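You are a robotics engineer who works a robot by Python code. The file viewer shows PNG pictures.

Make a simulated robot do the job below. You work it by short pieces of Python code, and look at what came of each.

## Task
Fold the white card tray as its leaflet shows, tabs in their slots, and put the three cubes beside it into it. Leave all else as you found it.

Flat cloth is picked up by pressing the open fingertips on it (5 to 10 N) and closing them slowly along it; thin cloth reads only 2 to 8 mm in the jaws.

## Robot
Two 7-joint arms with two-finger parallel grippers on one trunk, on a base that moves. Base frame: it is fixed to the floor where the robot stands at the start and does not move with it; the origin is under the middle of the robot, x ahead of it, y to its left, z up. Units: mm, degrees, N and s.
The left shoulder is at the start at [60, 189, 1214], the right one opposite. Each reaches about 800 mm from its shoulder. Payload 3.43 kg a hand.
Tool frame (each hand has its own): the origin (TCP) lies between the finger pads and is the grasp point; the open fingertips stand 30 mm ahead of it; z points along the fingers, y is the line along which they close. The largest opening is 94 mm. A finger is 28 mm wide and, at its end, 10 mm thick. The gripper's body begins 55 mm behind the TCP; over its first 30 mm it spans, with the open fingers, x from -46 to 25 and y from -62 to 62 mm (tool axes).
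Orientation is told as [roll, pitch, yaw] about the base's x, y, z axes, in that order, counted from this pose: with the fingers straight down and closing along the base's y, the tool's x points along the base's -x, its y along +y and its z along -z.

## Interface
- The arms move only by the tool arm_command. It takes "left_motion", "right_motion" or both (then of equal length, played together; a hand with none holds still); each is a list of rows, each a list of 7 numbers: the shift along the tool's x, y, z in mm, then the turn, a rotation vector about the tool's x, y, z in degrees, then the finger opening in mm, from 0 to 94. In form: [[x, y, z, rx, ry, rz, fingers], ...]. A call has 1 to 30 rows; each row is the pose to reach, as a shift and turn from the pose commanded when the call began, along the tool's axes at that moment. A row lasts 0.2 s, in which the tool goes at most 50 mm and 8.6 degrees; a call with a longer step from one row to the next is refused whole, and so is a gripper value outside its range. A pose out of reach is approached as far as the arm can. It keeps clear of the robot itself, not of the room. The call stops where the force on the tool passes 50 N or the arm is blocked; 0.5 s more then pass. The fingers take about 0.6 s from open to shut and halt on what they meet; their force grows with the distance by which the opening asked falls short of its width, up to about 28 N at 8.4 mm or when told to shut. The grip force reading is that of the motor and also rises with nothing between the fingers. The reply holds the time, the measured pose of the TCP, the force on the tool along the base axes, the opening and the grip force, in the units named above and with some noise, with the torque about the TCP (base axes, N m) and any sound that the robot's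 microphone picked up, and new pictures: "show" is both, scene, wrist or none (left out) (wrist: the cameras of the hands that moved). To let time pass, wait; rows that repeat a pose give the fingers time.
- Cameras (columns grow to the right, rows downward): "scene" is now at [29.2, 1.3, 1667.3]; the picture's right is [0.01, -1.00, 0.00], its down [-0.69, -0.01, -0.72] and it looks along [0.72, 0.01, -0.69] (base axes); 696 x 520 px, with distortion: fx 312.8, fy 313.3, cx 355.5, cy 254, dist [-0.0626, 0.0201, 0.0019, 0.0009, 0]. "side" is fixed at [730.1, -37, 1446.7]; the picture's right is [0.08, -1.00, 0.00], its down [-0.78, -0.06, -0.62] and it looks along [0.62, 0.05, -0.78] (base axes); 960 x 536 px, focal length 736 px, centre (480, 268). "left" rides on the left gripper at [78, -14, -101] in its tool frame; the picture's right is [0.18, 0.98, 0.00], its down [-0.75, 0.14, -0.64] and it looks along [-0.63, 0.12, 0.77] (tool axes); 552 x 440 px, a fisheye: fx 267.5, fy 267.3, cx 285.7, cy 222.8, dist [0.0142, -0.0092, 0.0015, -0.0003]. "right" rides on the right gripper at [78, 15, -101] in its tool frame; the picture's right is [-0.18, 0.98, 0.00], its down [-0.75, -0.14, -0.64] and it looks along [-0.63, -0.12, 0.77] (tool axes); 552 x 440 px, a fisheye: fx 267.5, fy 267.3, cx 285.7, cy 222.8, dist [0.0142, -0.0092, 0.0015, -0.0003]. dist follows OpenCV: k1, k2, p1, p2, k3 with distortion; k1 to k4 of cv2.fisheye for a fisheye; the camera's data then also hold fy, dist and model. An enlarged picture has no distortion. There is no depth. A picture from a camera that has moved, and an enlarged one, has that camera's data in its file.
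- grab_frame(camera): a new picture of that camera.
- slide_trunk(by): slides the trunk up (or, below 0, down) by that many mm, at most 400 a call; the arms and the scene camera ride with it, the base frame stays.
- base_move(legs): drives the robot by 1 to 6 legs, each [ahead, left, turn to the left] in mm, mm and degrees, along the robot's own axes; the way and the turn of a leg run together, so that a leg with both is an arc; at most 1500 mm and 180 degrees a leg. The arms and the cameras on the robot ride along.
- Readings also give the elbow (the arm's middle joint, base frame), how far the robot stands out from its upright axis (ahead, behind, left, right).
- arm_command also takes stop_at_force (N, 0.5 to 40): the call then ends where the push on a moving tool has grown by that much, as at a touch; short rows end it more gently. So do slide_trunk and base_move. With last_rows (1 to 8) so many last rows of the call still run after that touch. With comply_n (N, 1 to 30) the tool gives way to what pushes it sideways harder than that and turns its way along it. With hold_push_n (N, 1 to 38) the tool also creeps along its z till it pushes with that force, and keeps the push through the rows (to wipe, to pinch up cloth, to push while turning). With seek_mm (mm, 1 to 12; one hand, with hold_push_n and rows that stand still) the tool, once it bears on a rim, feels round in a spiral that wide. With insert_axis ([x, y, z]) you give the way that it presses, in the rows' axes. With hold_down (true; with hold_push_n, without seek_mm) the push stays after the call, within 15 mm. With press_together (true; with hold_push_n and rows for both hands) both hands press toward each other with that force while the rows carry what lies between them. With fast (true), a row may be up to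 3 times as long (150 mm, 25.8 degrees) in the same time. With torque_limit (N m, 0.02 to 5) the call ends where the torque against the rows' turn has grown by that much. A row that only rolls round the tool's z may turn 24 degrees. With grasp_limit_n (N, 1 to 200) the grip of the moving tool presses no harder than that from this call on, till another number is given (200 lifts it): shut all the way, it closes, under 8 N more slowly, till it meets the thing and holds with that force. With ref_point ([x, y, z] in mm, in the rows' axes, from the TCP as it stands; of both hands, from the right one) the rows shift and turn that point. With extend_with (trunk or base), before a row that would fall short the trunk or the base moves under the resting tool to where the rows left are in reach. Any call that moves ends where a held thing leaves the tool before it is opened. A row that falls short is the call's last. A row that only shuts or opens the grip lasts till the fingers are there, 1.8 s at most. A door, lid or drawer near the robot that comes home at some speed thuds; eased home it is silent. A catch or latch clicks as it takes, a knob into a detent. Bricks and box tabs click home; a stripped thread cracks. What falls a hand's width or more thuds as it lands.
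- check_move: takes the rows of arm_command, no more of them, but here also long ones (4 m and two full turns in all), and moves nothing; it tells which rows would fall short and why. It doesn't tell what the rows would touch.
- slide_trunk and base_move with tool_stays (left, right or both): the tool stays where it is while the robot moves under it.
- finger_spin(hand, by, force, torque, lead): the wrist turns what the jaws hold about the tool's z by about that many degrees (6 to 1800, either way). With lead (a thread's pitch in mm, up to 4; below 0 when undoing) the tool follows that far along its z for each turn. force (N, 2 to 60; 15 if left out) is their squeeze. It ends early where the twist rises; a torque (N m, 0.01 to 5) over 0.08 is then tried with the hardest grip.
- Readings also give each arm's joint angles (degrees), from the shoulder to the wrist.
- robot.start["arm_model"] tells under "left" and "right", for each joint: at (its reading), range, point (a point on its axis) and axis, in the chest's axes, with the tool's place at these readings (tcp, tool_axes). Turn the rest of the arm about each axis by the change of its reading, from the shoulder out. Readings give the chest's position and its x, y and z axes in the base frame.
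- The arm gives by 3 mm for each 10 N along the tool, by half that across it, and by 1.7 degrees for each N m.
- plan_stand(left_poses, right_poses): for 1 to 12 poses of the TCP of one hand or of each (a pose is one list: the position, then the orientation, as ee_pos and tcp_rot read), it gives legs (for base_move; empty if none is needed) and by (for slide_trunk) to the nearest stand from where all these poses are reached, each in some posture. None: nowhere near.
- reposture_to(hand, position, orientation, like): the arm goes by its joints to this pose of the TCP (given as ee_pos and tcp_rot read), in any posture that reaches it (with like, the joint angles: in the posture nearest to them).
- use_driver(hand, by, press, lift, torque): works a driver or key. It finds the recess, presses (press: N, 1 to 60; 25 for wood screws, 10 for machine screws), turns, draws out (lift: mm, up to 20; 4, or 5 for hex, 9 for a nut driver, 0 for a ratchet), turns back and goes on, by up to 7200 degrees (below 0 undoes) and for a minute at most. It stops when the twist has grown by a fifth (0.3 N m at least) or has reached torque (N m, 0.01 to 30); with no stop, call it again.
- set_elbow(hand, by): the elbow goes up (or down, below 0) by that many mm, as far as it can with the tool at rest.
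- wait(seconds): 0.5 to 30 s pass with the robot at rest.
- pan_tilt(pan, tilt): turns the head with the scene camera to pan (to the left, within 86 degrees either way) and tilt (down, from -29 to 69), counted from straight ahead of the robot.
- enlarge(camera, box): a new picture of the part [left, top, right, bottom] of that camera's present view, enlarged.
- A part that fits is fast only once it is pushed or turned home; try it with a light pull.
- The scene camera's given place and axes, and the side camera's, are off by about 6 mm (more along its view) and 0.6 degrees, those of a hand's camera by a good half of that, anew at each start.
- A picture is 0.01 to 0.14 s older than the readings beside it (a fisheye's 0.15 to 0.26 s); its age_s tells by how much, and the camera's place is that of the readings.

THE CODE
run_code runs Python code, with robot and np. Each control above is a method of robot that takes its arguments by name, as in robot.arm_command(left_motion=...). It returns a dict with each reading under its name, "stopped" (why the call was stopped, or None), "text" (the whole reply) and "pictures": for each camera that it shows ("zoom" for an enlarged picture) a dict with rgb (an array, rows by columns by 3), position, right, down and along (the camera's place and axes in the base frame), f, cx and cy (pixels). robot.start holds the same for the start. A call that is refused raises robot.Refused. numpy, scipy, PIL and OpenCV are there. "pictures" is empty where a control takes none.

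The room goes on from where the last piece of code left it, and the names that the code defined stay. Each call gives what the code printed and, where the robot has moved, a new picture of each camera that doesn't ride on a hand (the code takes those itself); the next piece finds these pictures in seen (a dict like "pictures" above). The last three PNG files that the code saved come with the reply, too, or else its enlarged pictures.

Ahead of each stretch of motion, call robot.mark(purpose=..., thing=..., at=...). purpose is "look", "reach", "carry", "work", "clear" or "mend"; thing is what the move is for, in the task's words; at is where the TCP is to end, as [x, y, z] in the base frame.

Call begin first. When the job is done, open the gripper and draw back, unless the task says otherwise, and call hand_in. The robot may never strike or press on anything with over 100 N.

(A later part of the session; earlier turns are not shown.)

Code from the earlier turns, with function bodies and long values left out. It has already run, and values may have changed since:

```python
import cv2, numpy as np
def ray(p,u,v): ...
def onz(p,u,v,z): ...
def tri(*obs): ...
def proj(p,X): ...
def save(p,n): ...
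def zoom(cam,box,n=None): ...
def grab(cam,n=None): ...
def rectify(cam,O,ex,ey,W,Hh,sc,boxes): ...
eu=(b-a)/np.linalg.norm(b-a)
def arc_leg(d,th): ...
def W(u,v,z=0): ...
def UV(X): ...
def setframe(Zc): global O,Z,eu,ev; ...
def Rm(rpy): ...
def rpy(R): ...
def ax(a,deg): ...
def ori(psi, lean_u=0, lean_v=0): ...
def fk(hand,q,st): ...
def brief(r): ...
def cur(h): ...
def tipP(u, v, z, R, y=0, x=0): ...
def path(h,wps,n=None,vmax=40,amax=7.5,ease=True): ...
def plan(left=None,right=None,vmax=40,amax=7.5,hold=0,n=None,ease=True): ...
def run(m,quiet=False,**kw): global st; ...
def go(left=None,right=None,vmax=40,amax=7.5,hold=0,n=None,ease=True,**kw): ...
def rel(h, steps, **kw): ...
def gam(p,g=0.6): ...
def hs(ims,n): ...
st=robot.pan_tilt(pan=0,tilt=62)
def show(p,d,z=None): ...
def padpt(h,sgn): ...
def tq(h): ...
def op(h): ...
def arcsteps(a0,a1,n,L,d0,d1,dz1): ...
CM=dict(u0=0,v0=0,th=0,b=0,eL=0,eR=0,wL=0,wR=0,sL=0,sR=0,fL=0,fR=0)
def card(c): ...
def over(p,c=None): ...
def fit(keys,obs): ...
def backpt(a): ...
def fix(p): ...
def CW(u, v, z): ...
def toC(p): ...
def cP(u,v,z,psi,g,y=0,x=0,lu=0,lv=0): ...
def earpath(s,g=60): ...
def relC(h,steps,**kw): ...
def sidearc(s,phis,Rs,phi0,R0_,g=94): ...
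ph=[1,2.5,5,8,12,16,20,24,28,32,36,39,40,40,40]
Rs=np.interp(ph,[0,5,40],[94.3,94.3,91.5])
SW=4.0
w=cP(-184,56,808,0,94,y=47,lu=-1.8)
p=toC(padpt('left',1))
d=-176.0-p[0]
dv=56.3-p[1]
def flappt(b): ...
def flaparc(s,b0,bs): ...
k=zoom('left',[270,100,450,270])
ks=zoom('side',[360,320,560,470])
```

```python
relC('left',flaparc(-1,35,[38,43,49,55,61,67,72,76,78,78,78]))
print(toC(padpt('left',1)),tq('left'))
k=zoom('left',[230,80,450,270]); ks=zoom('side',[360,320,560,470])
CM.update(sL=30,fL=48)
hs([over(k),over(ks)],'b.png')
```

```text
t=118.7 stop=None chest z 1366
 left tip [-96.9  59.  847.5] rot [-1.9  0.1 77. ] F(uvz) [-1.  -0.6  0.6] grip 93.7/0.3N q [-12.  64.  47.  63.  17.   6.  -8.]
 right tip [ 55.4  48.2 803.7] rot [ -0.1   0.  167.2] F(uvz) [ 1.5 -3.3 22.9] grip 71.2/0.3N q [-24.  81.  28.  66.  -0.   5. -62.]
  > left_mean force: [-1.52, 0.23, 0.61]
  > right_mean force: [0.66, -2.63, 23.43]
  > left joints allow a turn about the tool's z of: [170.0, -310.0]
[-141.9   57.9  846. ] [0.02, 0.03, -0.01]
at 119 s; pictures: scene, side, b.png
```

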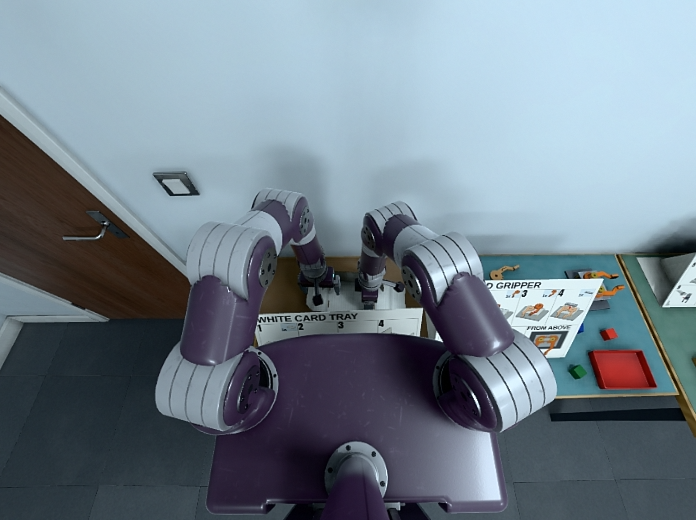

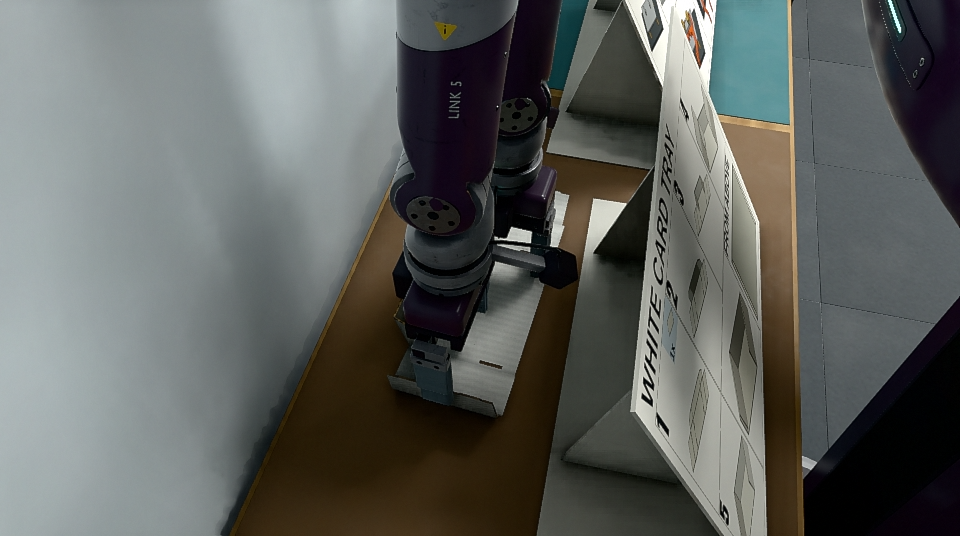

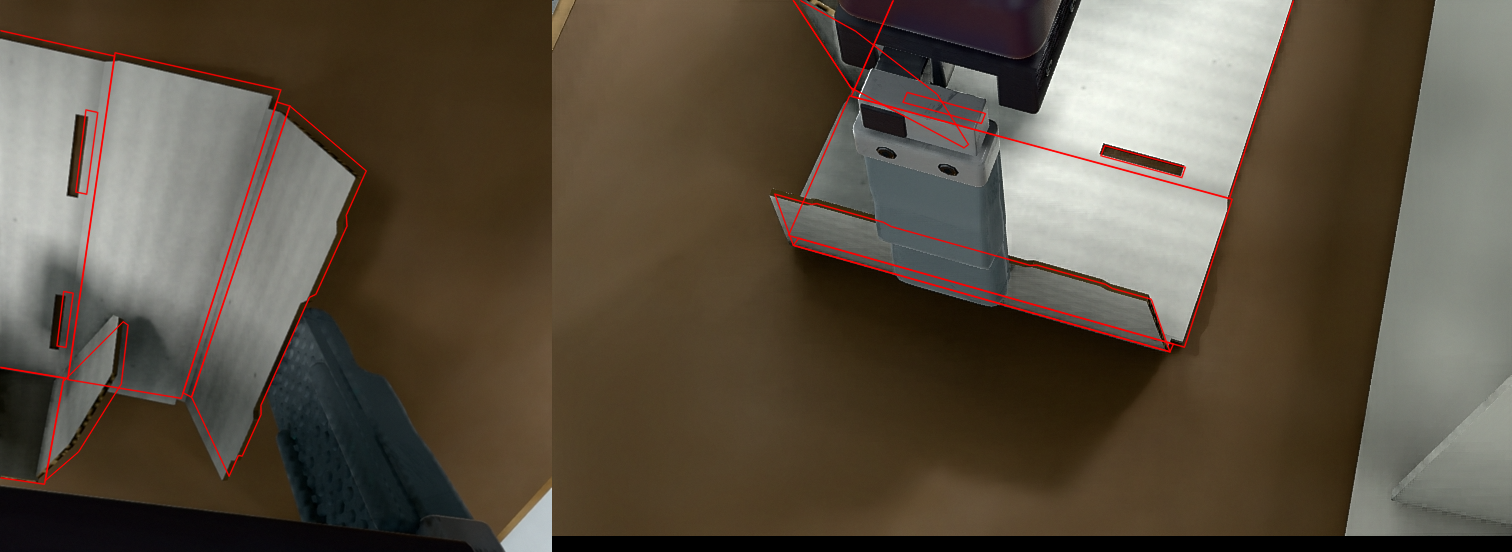

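```python
go(left=[cP(-137,54,838,0,80,y=40,lu=-1),cP(-134,47,824,0,60,y=30),cP(-134,44,824,0,30,y=15),cP(-134,44,824,0,7,y=3.5)],vmax=16,hold=1)
print(toC(padpt('left',1)),tq('left'))
def wallpath(s,ws,v=44,g=7):
    return [cP(s*(80.7+47.6*np.cos(np.radians(w))+np.interp(w,[0,90],[2.7,-0.5])),v,824+48.5*np.sin(np.radians(w)),0,g) for w in ws]
k0=zoom('left',[180,80,400,270])
go(left=wallpath(-1,[10,22,35,48,60]),vmax=6,hold=1)
k=zoom('left',[180,80,400,270]); kc=zoom('scene',[290,245,415,325])
CM.update(wL=60,sL=15,fL=15)
hs([k0['rgb'],over(k),over(kc)],'b.png')
```

```text
t=121.2 stop=None chest z 1366
 left tip [-133.9   47.6  822.9] rot [ 0.   0.1 77.2] F(uvz) [-0.9  0.7  0.1] grip 6.4/0.8N q [-8. 71. 39. 69.  5.  1.  0.]
 right tip [ 55.4  48.3 803.7] rot [ -0.1   0.  167.1] F(uvz) [-0.2 -2.8 24.1] grip 71.2/0.2N q [-24.  81.  28.  66.  -0.   5. -63.]
  > left joints allow a turn about the tool's z of: [340.0, -330.0]
[-134.5   44.3  822.9] [-0.01, -0.01, 0.0]
t=124.1 stop=None chest z 1368
 left tip [-107.1   43.4  867.3] rot [ 0.   0.2 77.2] F(uvz) [ 0.5 -0.2  0.6] grip 5.8/0.1N q [-13.  58.  50.  68.   1.   4.   8.]
 right tip [ 55.3  48.4 803.7] rot [ -0.1   0.  167.1] F(uvz) [ 0.8 -2.6 22.8] grip 71.2/0.5N q [-24.  83.  24.  68.  -0.   4. -62.]
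  > left joints allow a turn about the tool's z of: [340.0, -320.0]
at 124 s; pictures: scene, side, b.png
```

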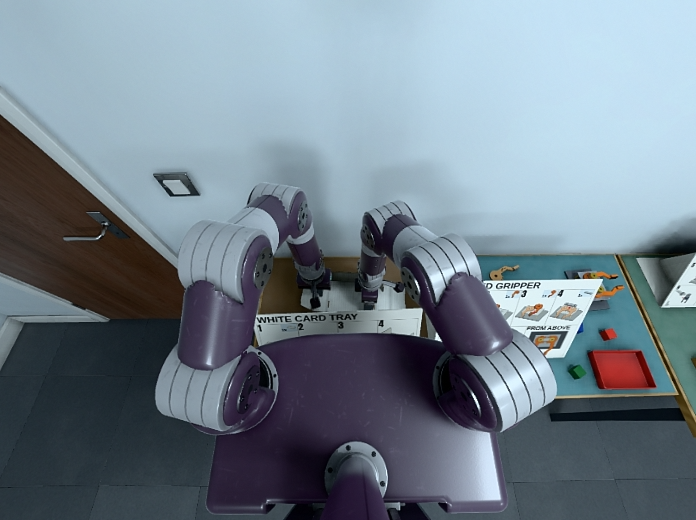

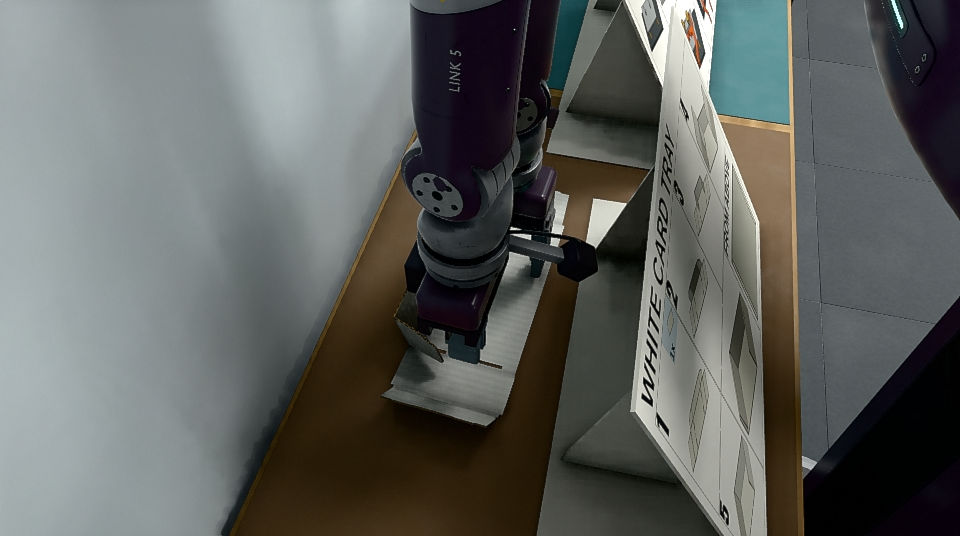

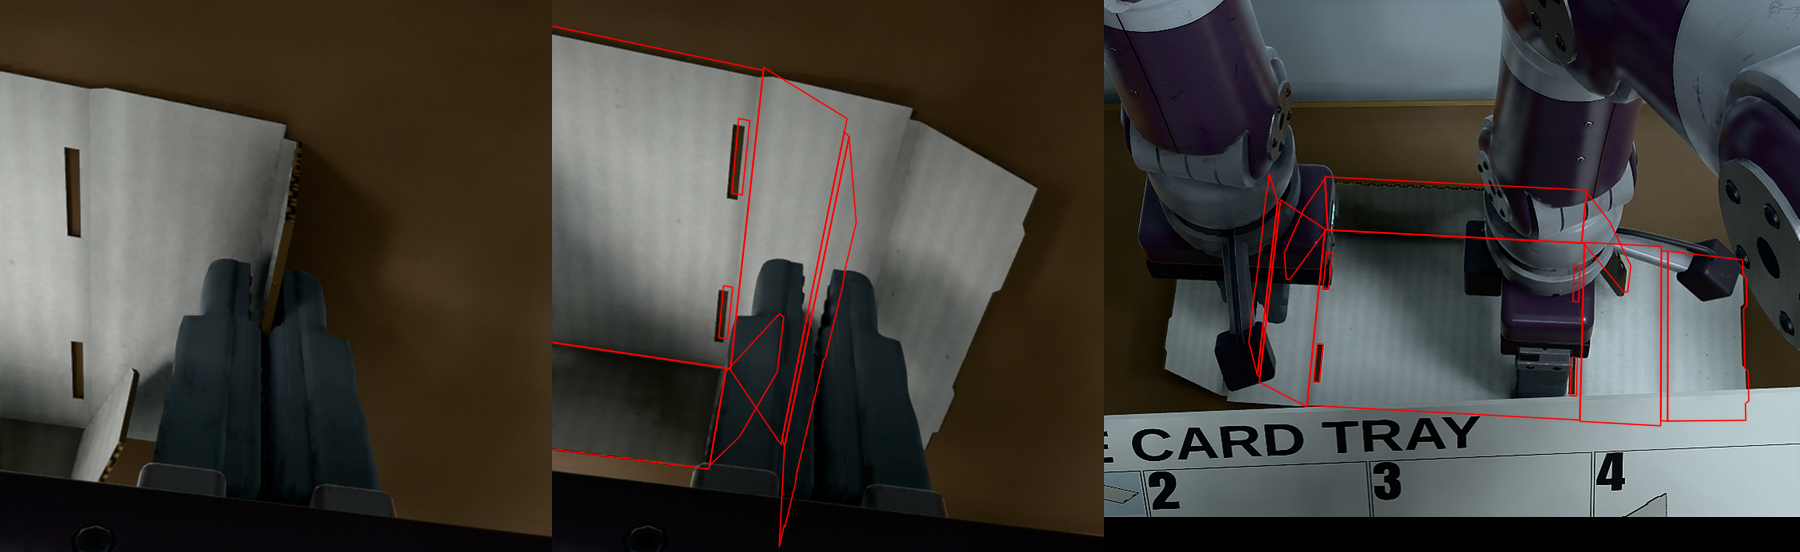

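```python
CM.update(wL=0,sL=20,fL=30)
sS=grab('side')
fit(['sL','fL'],[(sS,'flapL',1,(489,427)),(sS,'flapL',10,(383,396)),(k,'flapL',1,(1037-552+8,189-5))])
w=cP(-132.3,44,822,0,0)
robot.mark(purpose='mend',thing='left side wall of the white card tray',at=w[0].tolist())
go(left=[cP(-166,44,858,0,50,y=25),cP(-170,44,835,0,50,y=25),cP(-165,44,818,0,50,y=25),cP(-150,44,823,0,40,y=20),cP(-136,44,824,0,20,y=10),cP(-132,44,824,0,5)],vmax=13)
relC('left',[(0,0,0,0)]*2,grasp_limit_n=12)
print(toC(padpt('left',1)),tq('left'))
k=zoom('left',[180,80,400,270])
CM.update(wL=0,sL=40,fL=50)
hs([k['rgb'],over(k)],'b.png')
```

```text
{'sL': 50.3, 'fL': -0.0} res mm [-1.8 -0.6 -1.8  0.1 -0.6 -1. ]
t=129.4 stop=None chest z 1368
 left tip [-134.8   48.4  822.8] rot [ 0.  -0.1 77.1] F(uvz) [-1.2 -0.   0.3] grip 5.8/25.1N q [-8. 68. 48. 60. -2.  3.  6.]
 right tip [ 54.9  47.3 803.6] rot [ -0.1   0.  167.1] F(uvz) [ 1.1 -2.3 22.3] grip 71.2/0.1N q [-24.  83.  24.  68.  -0.   4. -62.]
  > left joints allow a turn about the tool's z of: [340.0, -330.0]
t=129.9 stop=None chest z 1368
 left tip [-135.8   48.4  823.6] rot [-0.1 -0.1 77.1] F(uvz) [ 0.1 -0.7  0.7] grip 6.2/11.9N q [-8. 68. 48. 60. -1.  3.  6.]
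 right tip [ 54.9  47.3 803.6] rot [ -0.1   0.  167.1] F(uvz) [ 0.5 -3.4 22.5] grip 71.2/0.4N q [-24.  83.  24.  68.  -0.   4. -62.]
  > left_mean force: [-0.68, -0.1, 0.01]
  > right_mean force: [0.18, -2.62, 22.46]
  > left joints allow a turn about the tool's z of: [340.0, -330.0]
[-136.3   44.9  823.6] [0.02, -0.02, -0.03]
at 130 s; pictures: scene, side, b.png
```

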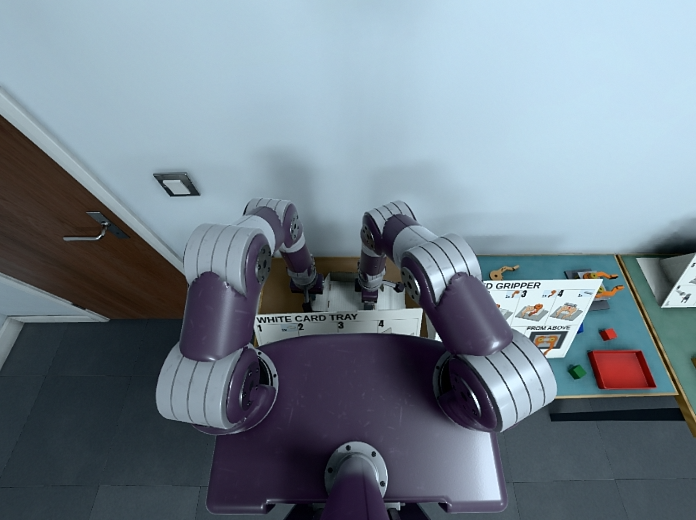

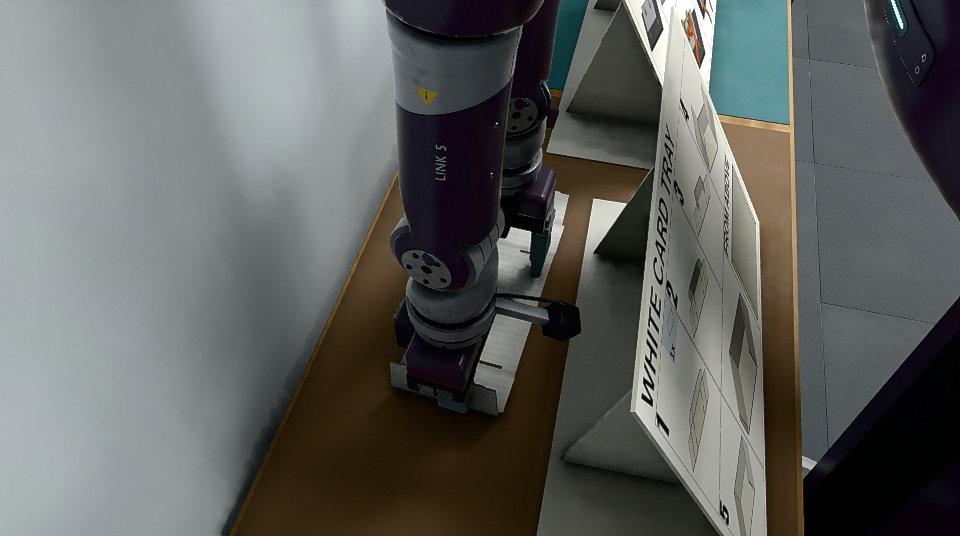

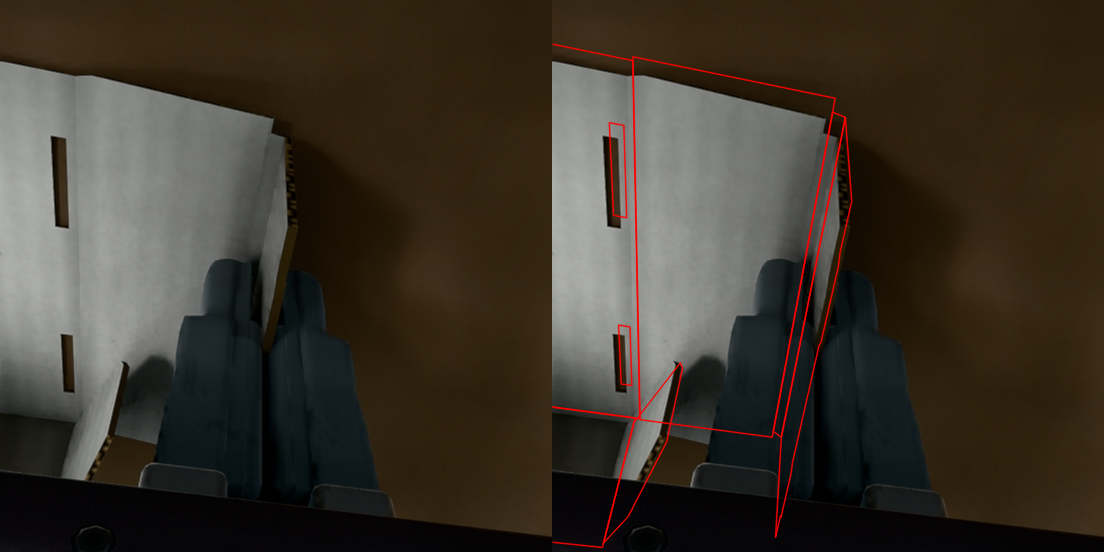

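```python
def wpt(w):
    t=np.radians(w); a=np.radians(w+(90-w)*0.45)
    return np.array([47.6*np.cos(t)+SW*np.cos(a),47.6*np.sin(t)+SW*np.sin(a)])
def wallarc(s,w0,ws,g=0): return [(s*(wpt(w)-wpt(w0))[0],0,(wpt(w)-wpt(w0))[1],g) for w in ws]
robot.mark(purpose='work',thing='left side wall of the white card tray',at=cP(-74,44,872,0,0)[0].tolist())
relC('left',wallarc(-1,0,[3,8,15,23,31,38,43,45,45]))
print(toC(padpt('left',1)),tq('left'))
k=zoom('left',[130,40,420,270]); ks=zoom('side',[360,290,560,440])
CM.update(wL=45,sL=20,fL=25)
hs([over(k),over(ks)],'b.png');hs([k['rgb'],ks['rgb']],'a.png')
```

```text
t=131.8 stop=None chest z 1368
 left tip [-119.    48.6  856.7] rot [-0.1 -0.2 77. ] F(uvz) [ 1.9  0.2 -4.2] grip 6.2/13.1N q [-10.  60.  50.  66.  -1.   4.   8.]
 right tip [ 54.8  47.4 803.7] rot [ -0.1  -0.1 167. ] F(uvz) [ 1.6 -3.6 25.7] grip 71.2/0.4N q [-24.  83.  24.  68.   1.   4. -64.]
  > left joints allow a turn about the tool's z of: [340.0, -320.0]
[-119.6   46.2  856.7] [0.03, -0.05, -0.06]
at 132 s; pictures: scene, side, b.png, a.png
```

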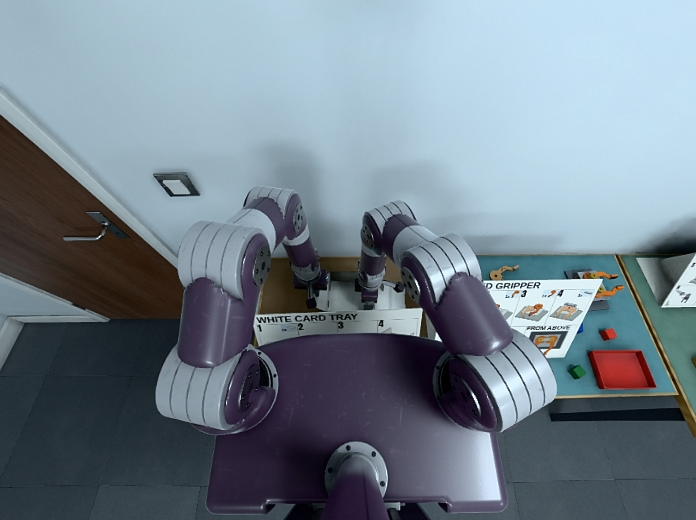

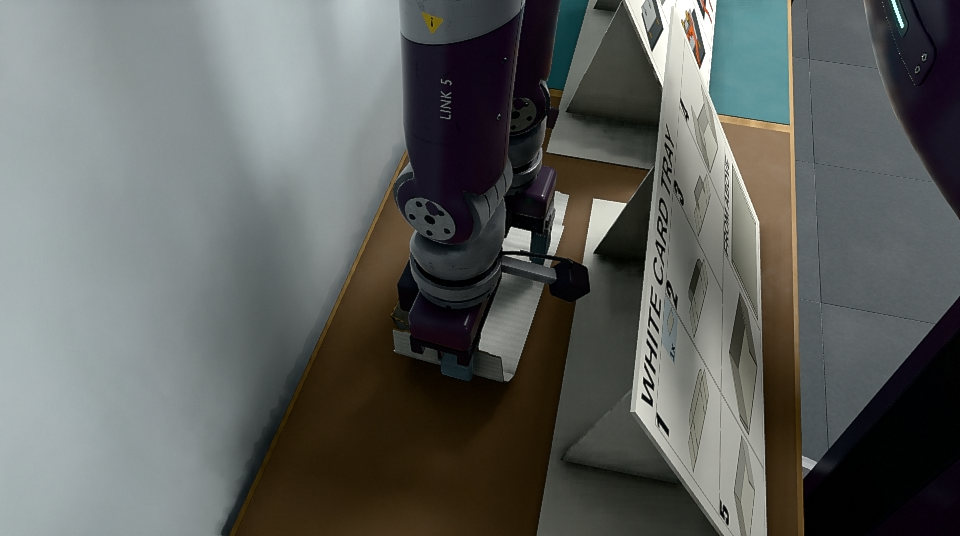

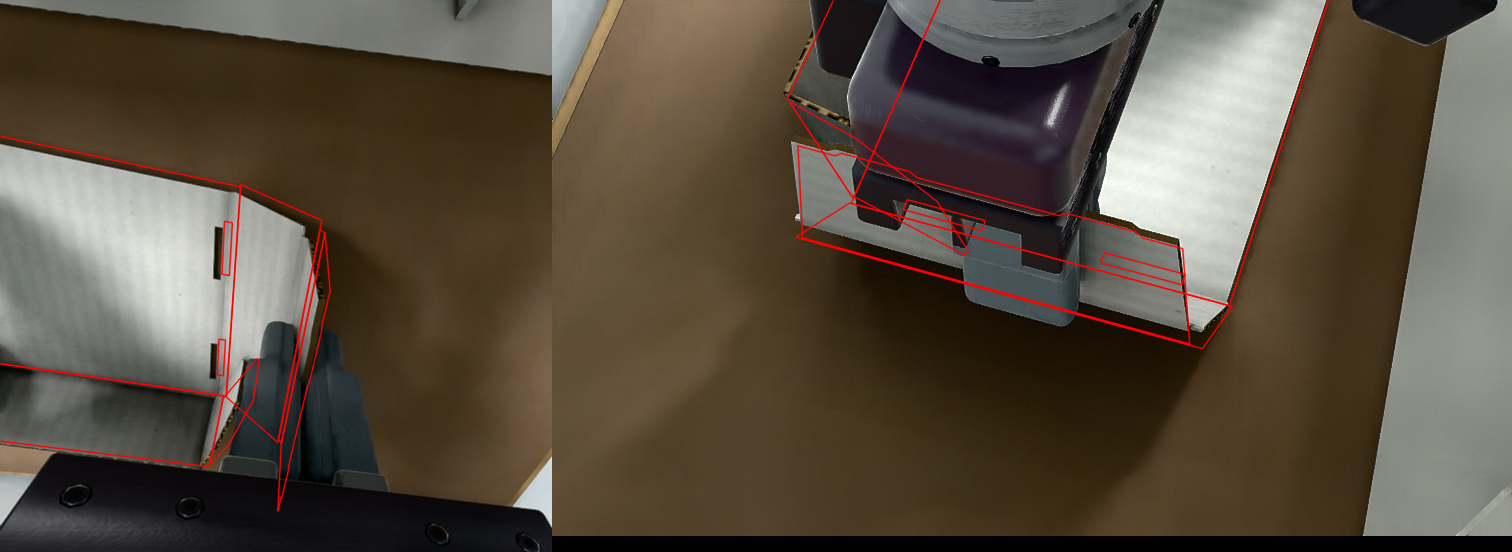

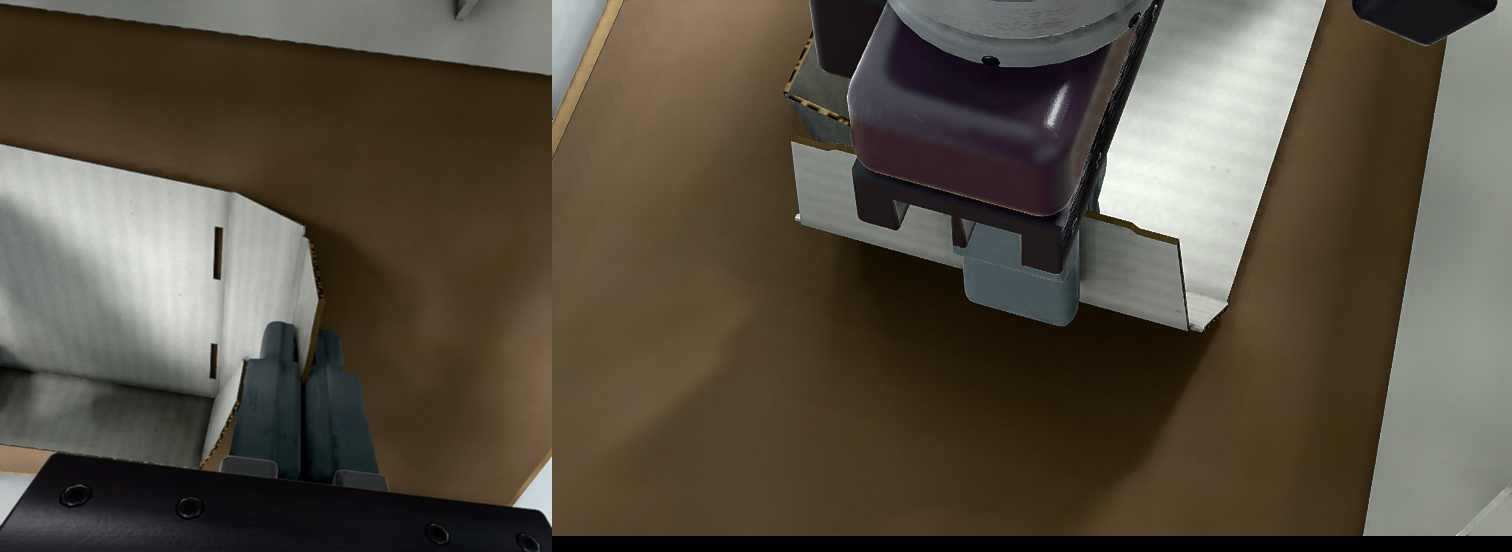

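```python
s=wallarc(-1,45,[49,56,64,72,80,87,93,97,99,99,99])
s=[(a,b,c-min(1.5,0.5*(i+1)),g) for i,(a,b,c,g) in enumerate(s)]
relC('left',s,stop_at_force=10)
print(toC(padpt('left',1)),tq('left'))
k=zoom('left',[130,40,420,270]); ks=zoom('side',[360,260,560,410]); kc=zoom('scene',[290,245,415,325])
CM.update(wL=99,sL=-4,fL=-5,eL=100)
hs([over(k),over(ks)],'b.png');hs([k['rgb'],kc['rgb']],'a.png')
```

```text
t=134.5 stop=None chest z 1368
 left tip [-76.7  44.8 870.1] rot [ 0.  -0.1 77.1] F(uvz) [-2.6  0.7 -5. ] grip 6.2/12.1N q [-18.  58.  50.  67.  -2.   5.  16.]
 right tip [ 54.7  47.5 804. ] rot [ -0.1  -0.2 167.1] F(uvz) [ 2.3 -2.1 23.7] grip 71.2/0.0N q [-24.  83.  24.  68.   3.   4. -66.]
  > left_mean force: [-1.97, -0.03, -5.18]
  > right_mean force: [1.89, -3.24, 24.33]
  > left joints allow a turn about the tool's z of: [250.0, -60.0]
[-77.1  44.8 870.1] [-0.01, 0.07, 0.05]
at 135 s; pictures: scene, side, b.png, a.png
```

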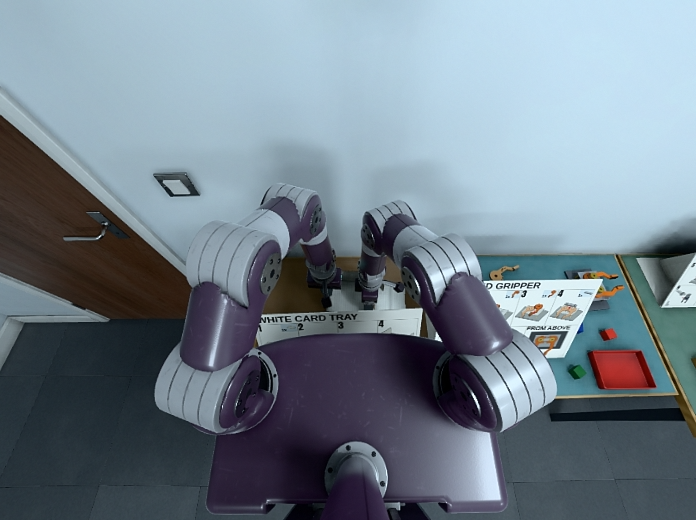

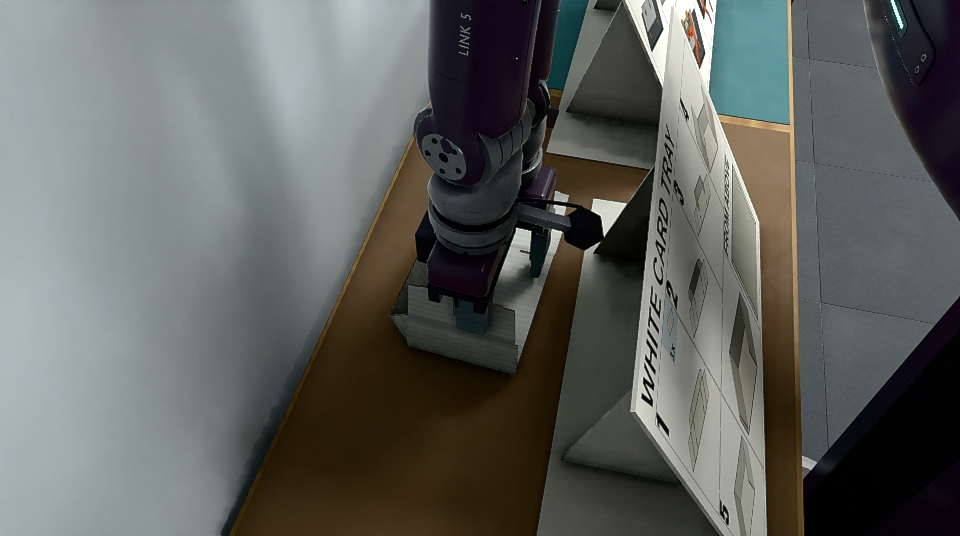

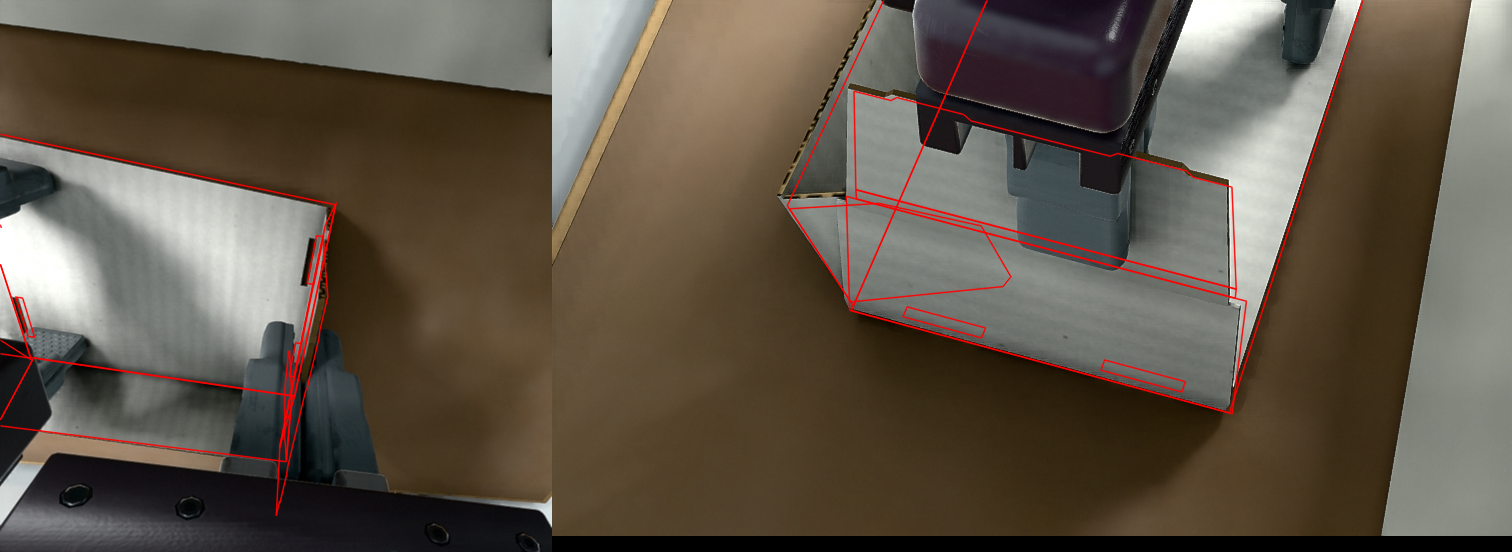

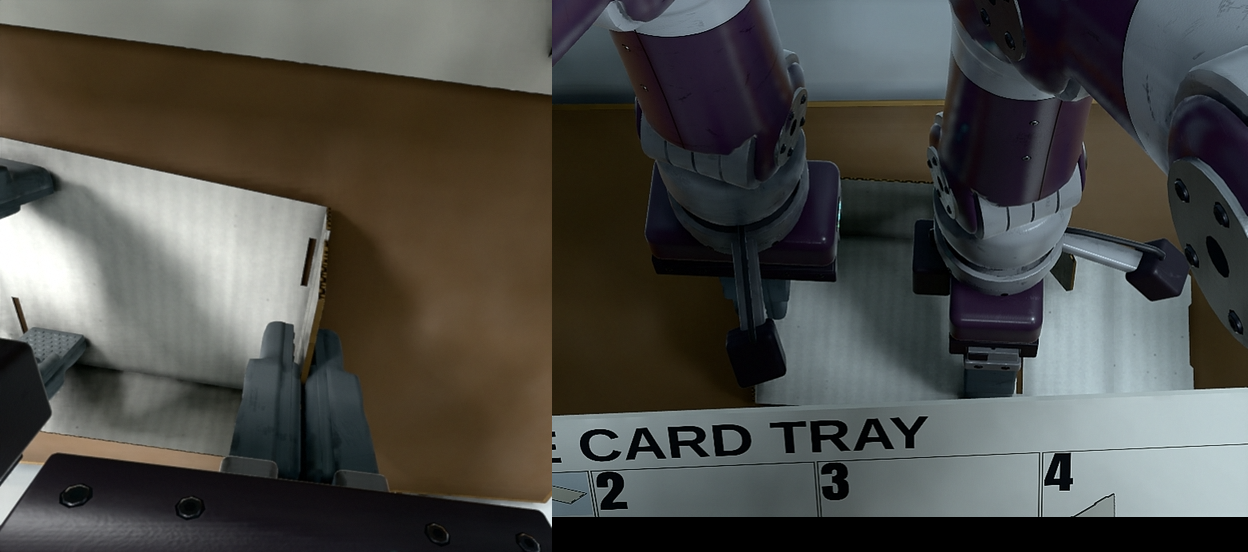

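```python
relC('left',[(2,0,-1.5,0),(5,0,-2.8,0),(8,0,-3.6,0),(9,0,-4,0)],stop_at_force=10)
robot.mark(purpose='clear',thing='left side wall of the white card tray',at=cP(-78,46,868,0,94)[0].tolist())
relC('left',[(-2,0,0.5,14),(-4,0,1,28),(-6,0,1,44),(-8,0,0,60),(-10,0,-1,76),(-11,0,-1,90),(-11,0,-1,90)],grasp_limit_n=200)
print(toC(padpt('left',1)))
k=zoom('left',[130,40,450,290]); ks=zoom('side',[360,260,560,430]); kc=zoom('scene',[290,245,415,325])
CM.update(wL=53,sL=22,fL=22,eL=70)
hs([over(k),over(ks)],'b.png');hs([k['rgb'],kc['rgb']],'a.png')
```

```text
t=135.7 stop=None chest z 1368
 left tip [-68.4  45.  866.5] rot [ 0.1 -0.1 77.1] F(uvz) [-1.5 -0.6 -3.4] grip 6.2/12.5N q [-19.  59.  49.  66.  -2.   6.  19.]
 right tip [ 54.7  47.6 803.8] rot [ -0.1  -0.1 167. ] F(uvz) [ 1.4 -2.7 23. ] grip 71.1/0.0N q [-24.  83.  24.  68.   1.   4. -63.]
  > left joints allow a turn about the tool's z of: [250.0, -50.0]
t=137.8 stop=None chest z 1368
 left tip [-78.5  44.7 865.4] rot [ 0.1 -0.4 77. ] F(uvz) [-0.1  0.7  0.3] grip 90.3/0.0N q [-18.  59.  49.  66.  -2.   5.  16.]
 right tip [ 54.7  47.6 803.6] rot [ -0.1   0.  167. ] F(uvz) [ 0.2 -2.3 22.6] grip 71.1/0.1N q [-24.  83.  24.  68.  -0.   4. -62.]
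  > left joints allow a turn about the tool's z of: [250.0, -60.0]
[-120.9   44.7  865.5]
at 138 s; pictures: scene, side, b.png, a.png
```

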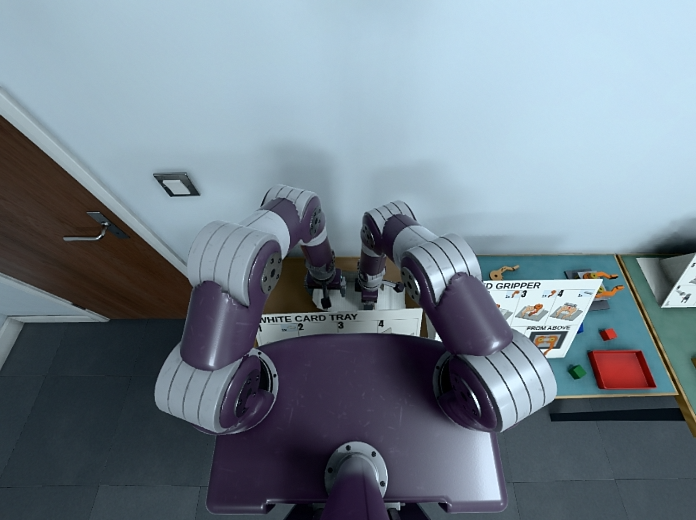

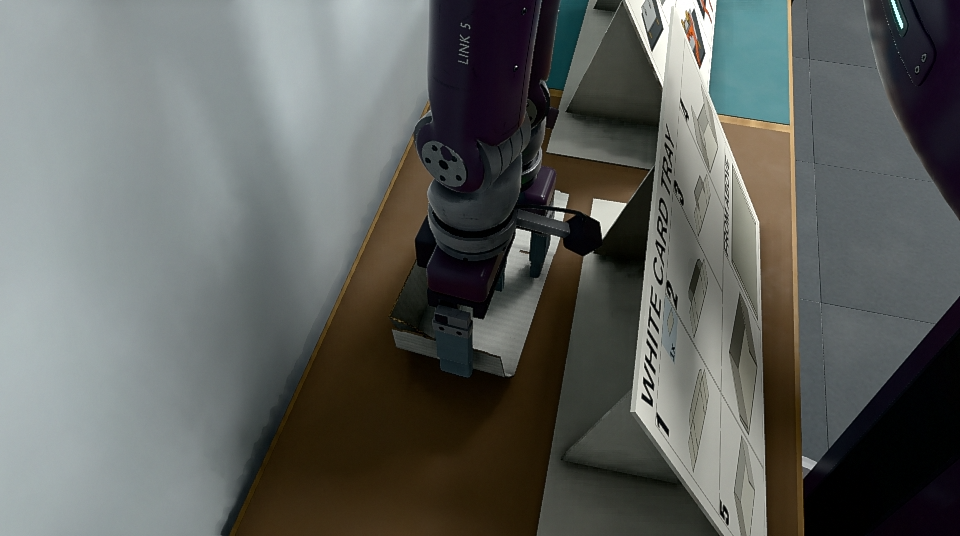

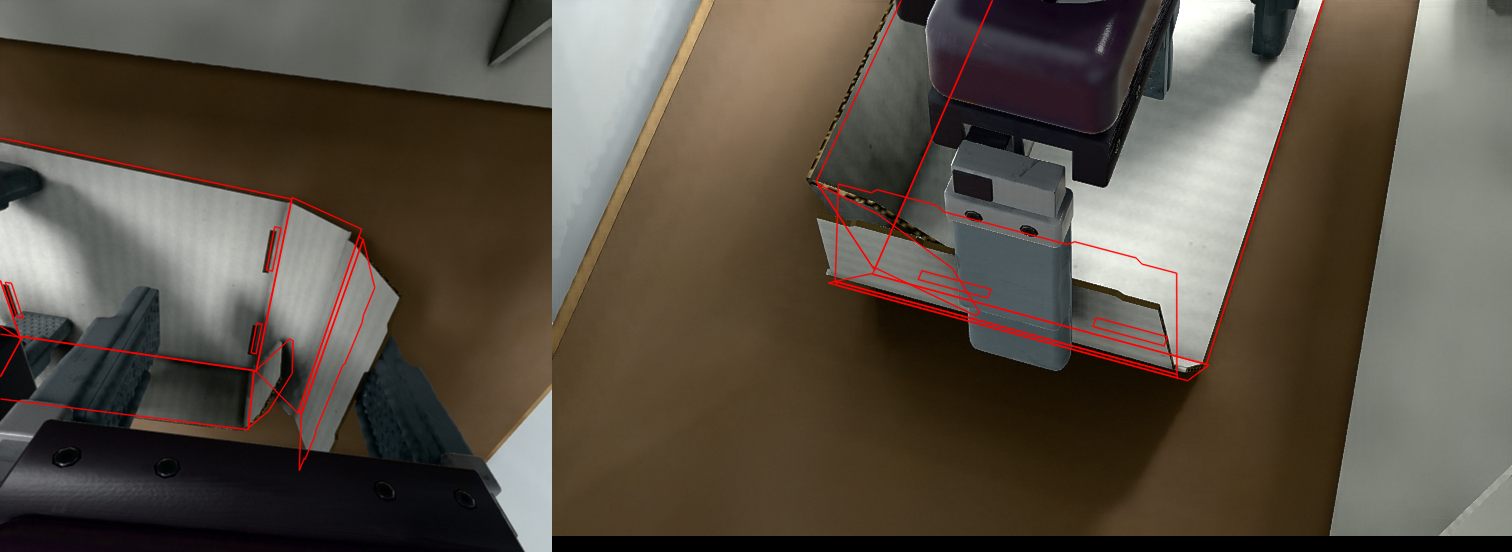

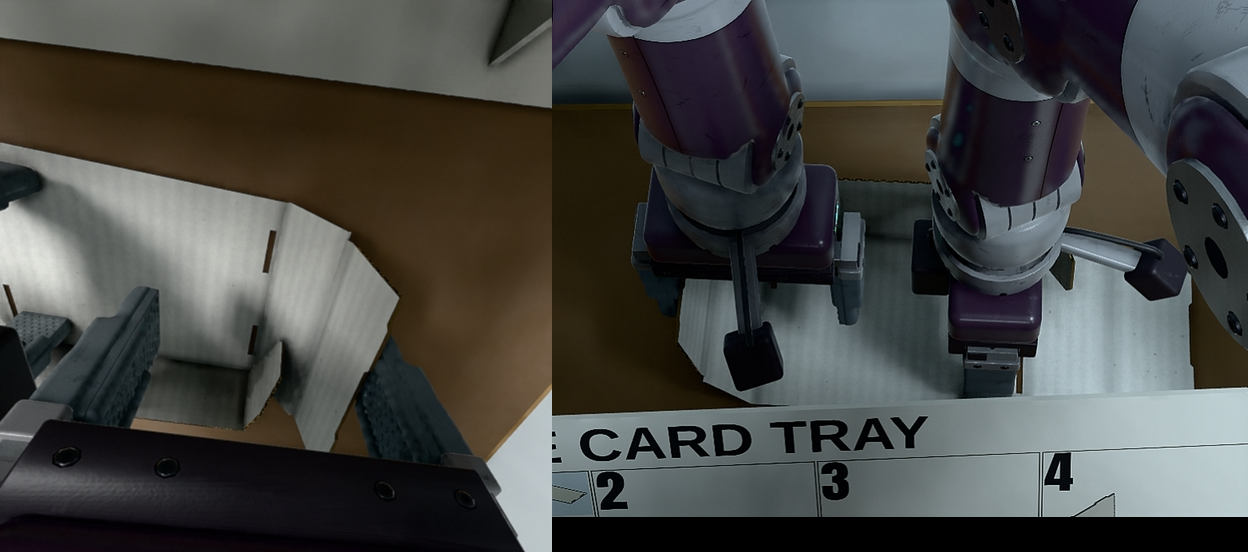

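```python
w=cP(-57,52,809,-90,70)
robot.mark(purpose='reach',thing='white card tray (hold it down)',at=w[0].tolist())
go(left=[cP(-79,45,885,0,94),cP(-79,46,906,-5,94),cP(-72,50,904,-45,76),cP(-60,52,865,-86,70),w],vmax=25,quiet=True)
p=toC(UV(cur('left')[0]));print(p)
robot.mark(purpose='work',thing='white card tray (hold it down)',at=cP(-57,52,803,-90,70)[0].tolist())
dz=803.5-(p[2]-30)
rel('left',[(0,0,dz/2,70),(0,0,dz,70)]+[(0,0,dz,70)]*4,hold_push_n=24,hold_down=True)
w=cP(185,56,809,0,94,y=-47,lu=1.8)
robot.mark(purpose='reach',thing='right side wall of the white card tray',at=w[0].tolist())
rel('right',[(0,0,8,70),(0,0,20,70)],quiet=True)
go(right=[cP(60,52,862,90,70),cP(105,52,872,62,76),cP(136,50,866,15,92),cP(185,52,835,0,94,y=-47,lu=1.8),w],vmax=25)
print(toC(padpt('right',-1)),toC(padpt('right',1)))
k=zoom('right',[130,40,450,290]); kc=zoom('scene',[290,245,415,325]); kl3=zoom('left',[100,0,480,290])
CM.update(wL=55,sL=9,fL=9)
hs([over(k),over(kl3),over(kc)],'a.png')
```

```text
[-58.6  52.7 840.1]
t=143.6 stop=None chest z 1368
 left tip [-59.9  53.5 803.2] rot [  0.    0.  -12.6] F(uvz) [-3.  -0.8 23.4] grip 70.1/0.1N q [-20.  76.  43.  53.   0.   8. -73.]
 right tip [ 54.7  47.8 803.6] rot [ -0.2   0.  167. ] F(uvz) [ 1.4  0.9 22.7] grip 71.1/0.0N q [-24.  83.  24.  68.  -0.   4. -62.]
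  > left_mean force: [-3.84, -0.94, 27.0]
  > right_mean force: [2.71, 0.98, 23.54]
  > left joints allow a turn about the tool's z of: [100.0, -360.0]
t=148.9 stop=None chest z 1363
 left tip [-59.8  53.7 803.2] rot [ -0.1   0.  -12.6] F(uvz) [-2.7 -3.4 23.4] grip 70.1/0.1N q [-20.  74.  44.  54.   0.   8. -73.]
 right tip [135.3  43.3 811.6] rot [ 1.7  0.3 77. ] F(uvz) [ 0.2 -0.1  0.7] grip 92.0/0.0N q [-10.  68.  54.  54.  19.   5.  -6.]
  > right joints allow a turn about the tool's z of: [320.0, -180.0]
[183.7  55.4 810.2] [ 91.8  55.6 813. ]
at 149 s; pictures: scene, side, a.png
```

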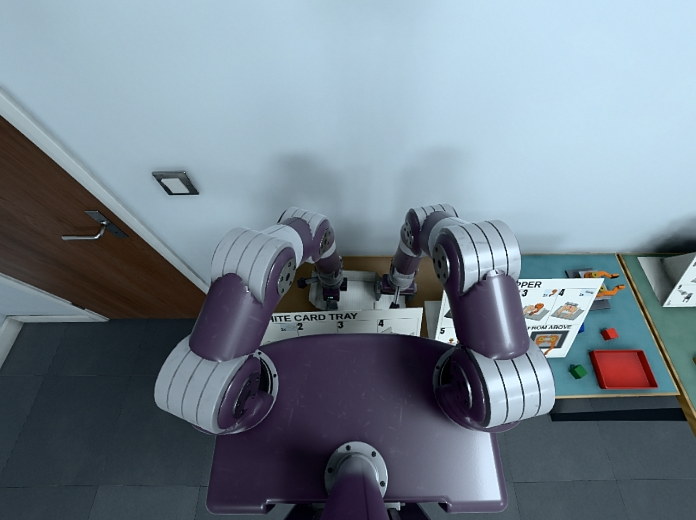

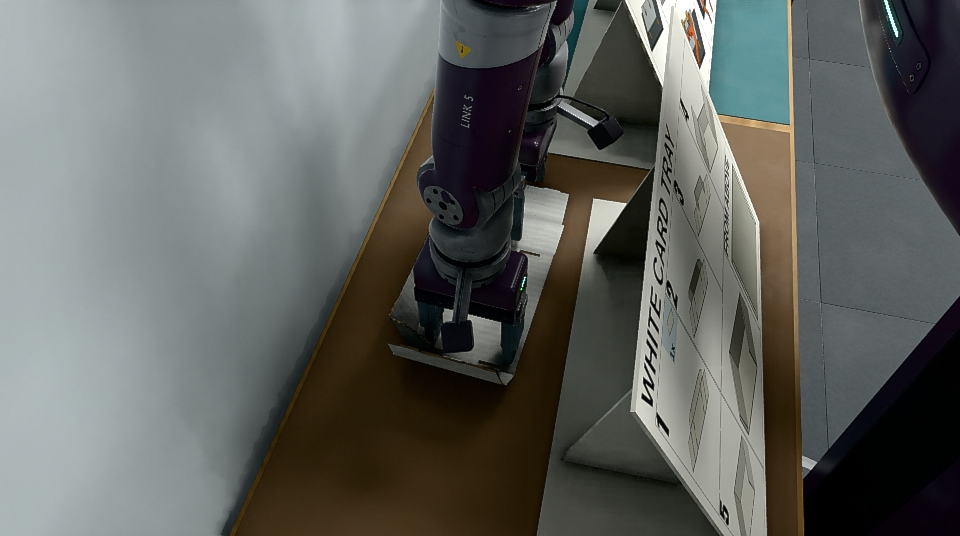

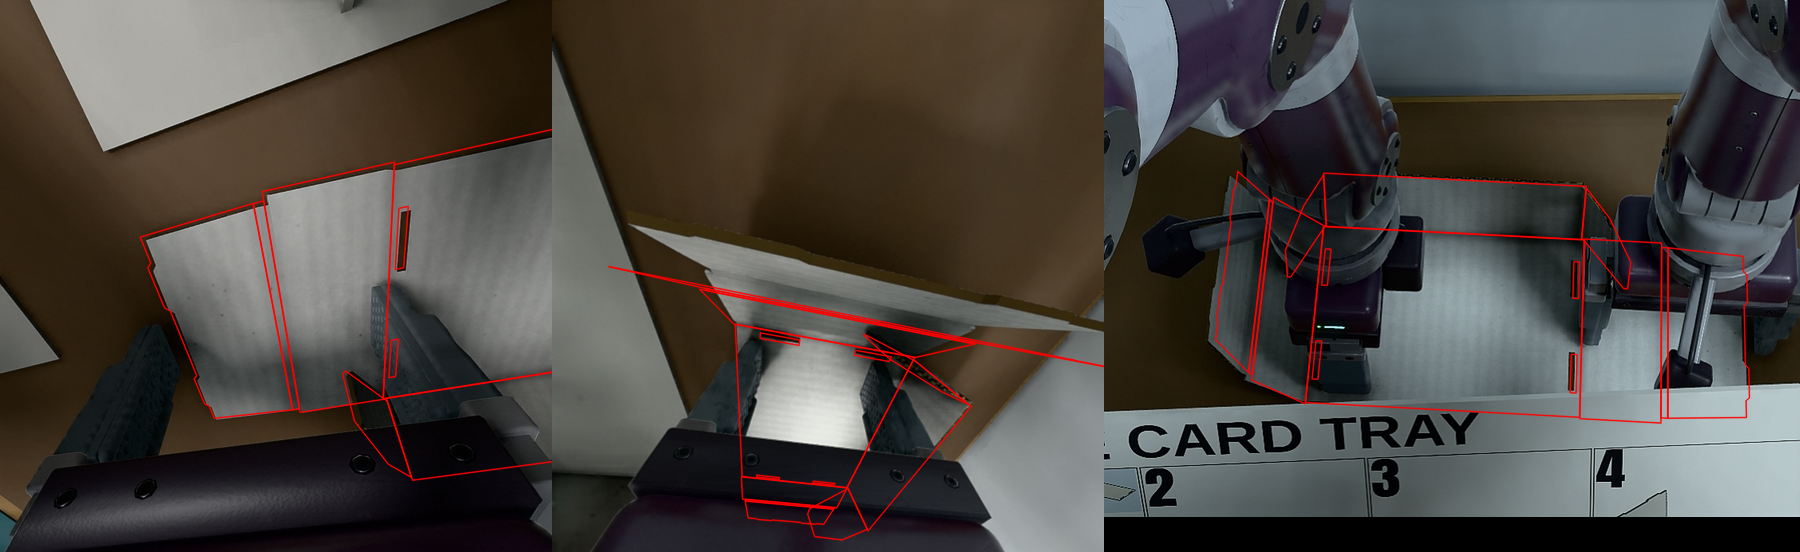

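```python
CM.update(wL=49,sL=9,fL=9)
rel('right',[(0,0,-3,94),(0,0,-5,94)]+[(0,0,-5-1.0*i,94) for i in range(1,9)],stop_at_force=2.5,quiet=True)
print(st['stopped'],toC(padpt('right',-1)),toC(padpt('right',1)))
robot.mark(purpose='work',thing='right side wall of the white card tray',at=cP(145,56,848,0,94,y=-47)[0].tolist())
p=toC(padpt('right',-1));d=175.0-p[0];dv=56.8-p[1]
relC('right',[(0,0,0,94)]*2+[(d*i/6,dv*min(1,i/3),0,94) for i in range(1,7)]+[(d,dv,0,94)]*2,hold_push_n=2)
print(toC(padpt('right',-1)),tq('right'))
Fu=np.array(st['right_wrist_force'])@eu
if Fu>4.5:
    relC('right',flaparc(1,0,[2,5,9,14,19,24,29,33,35]))
    print(toC(padpt('right',-1)),tq('right'))
k=zoom('right',[120,80,330,270]); kc=zoom('scene',[350,255,425,320])
hs([k['rgb'],kc['rgb']],'b.png')
```

```text
stopped in row 7 (right hand): the force on the tool changed by as much as was asked; the commanded pose now lies on the row's line, as far along as the tool got [182.5  56.5 802.4] [ 91.   56.5 805. ]
t=152.9 stop=None chest z 1362
 left tip [-59.8  53.7 803.2] rot [ -0.1   0.1 -12.6] F(uvz) [-4.9 -2.3 23.2] grip 70.1/0.1N q [-20.  74.  44.  54.  -0.   8. -73.]
 right tip [129.9  43.6 803.6] rot [ 1.5  0.2 77. ] F(uvz) [2.2 0.3 1.8] grip 92.5/2.6N q [-11.  70.  51.  54.  18.   5.  -3.]
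  > left_mean force: [-4.07, -2.32, 23.44]
  > right_mean force: [2.64, -1.09, 1.08]
  > right joints allow a turn about the tool's z of: [320.0, -180.0]
[178.6  55.4 802.4] [0.02, -0.19, -0.08]
at 153 s; pictures: scene, side, b.png
```

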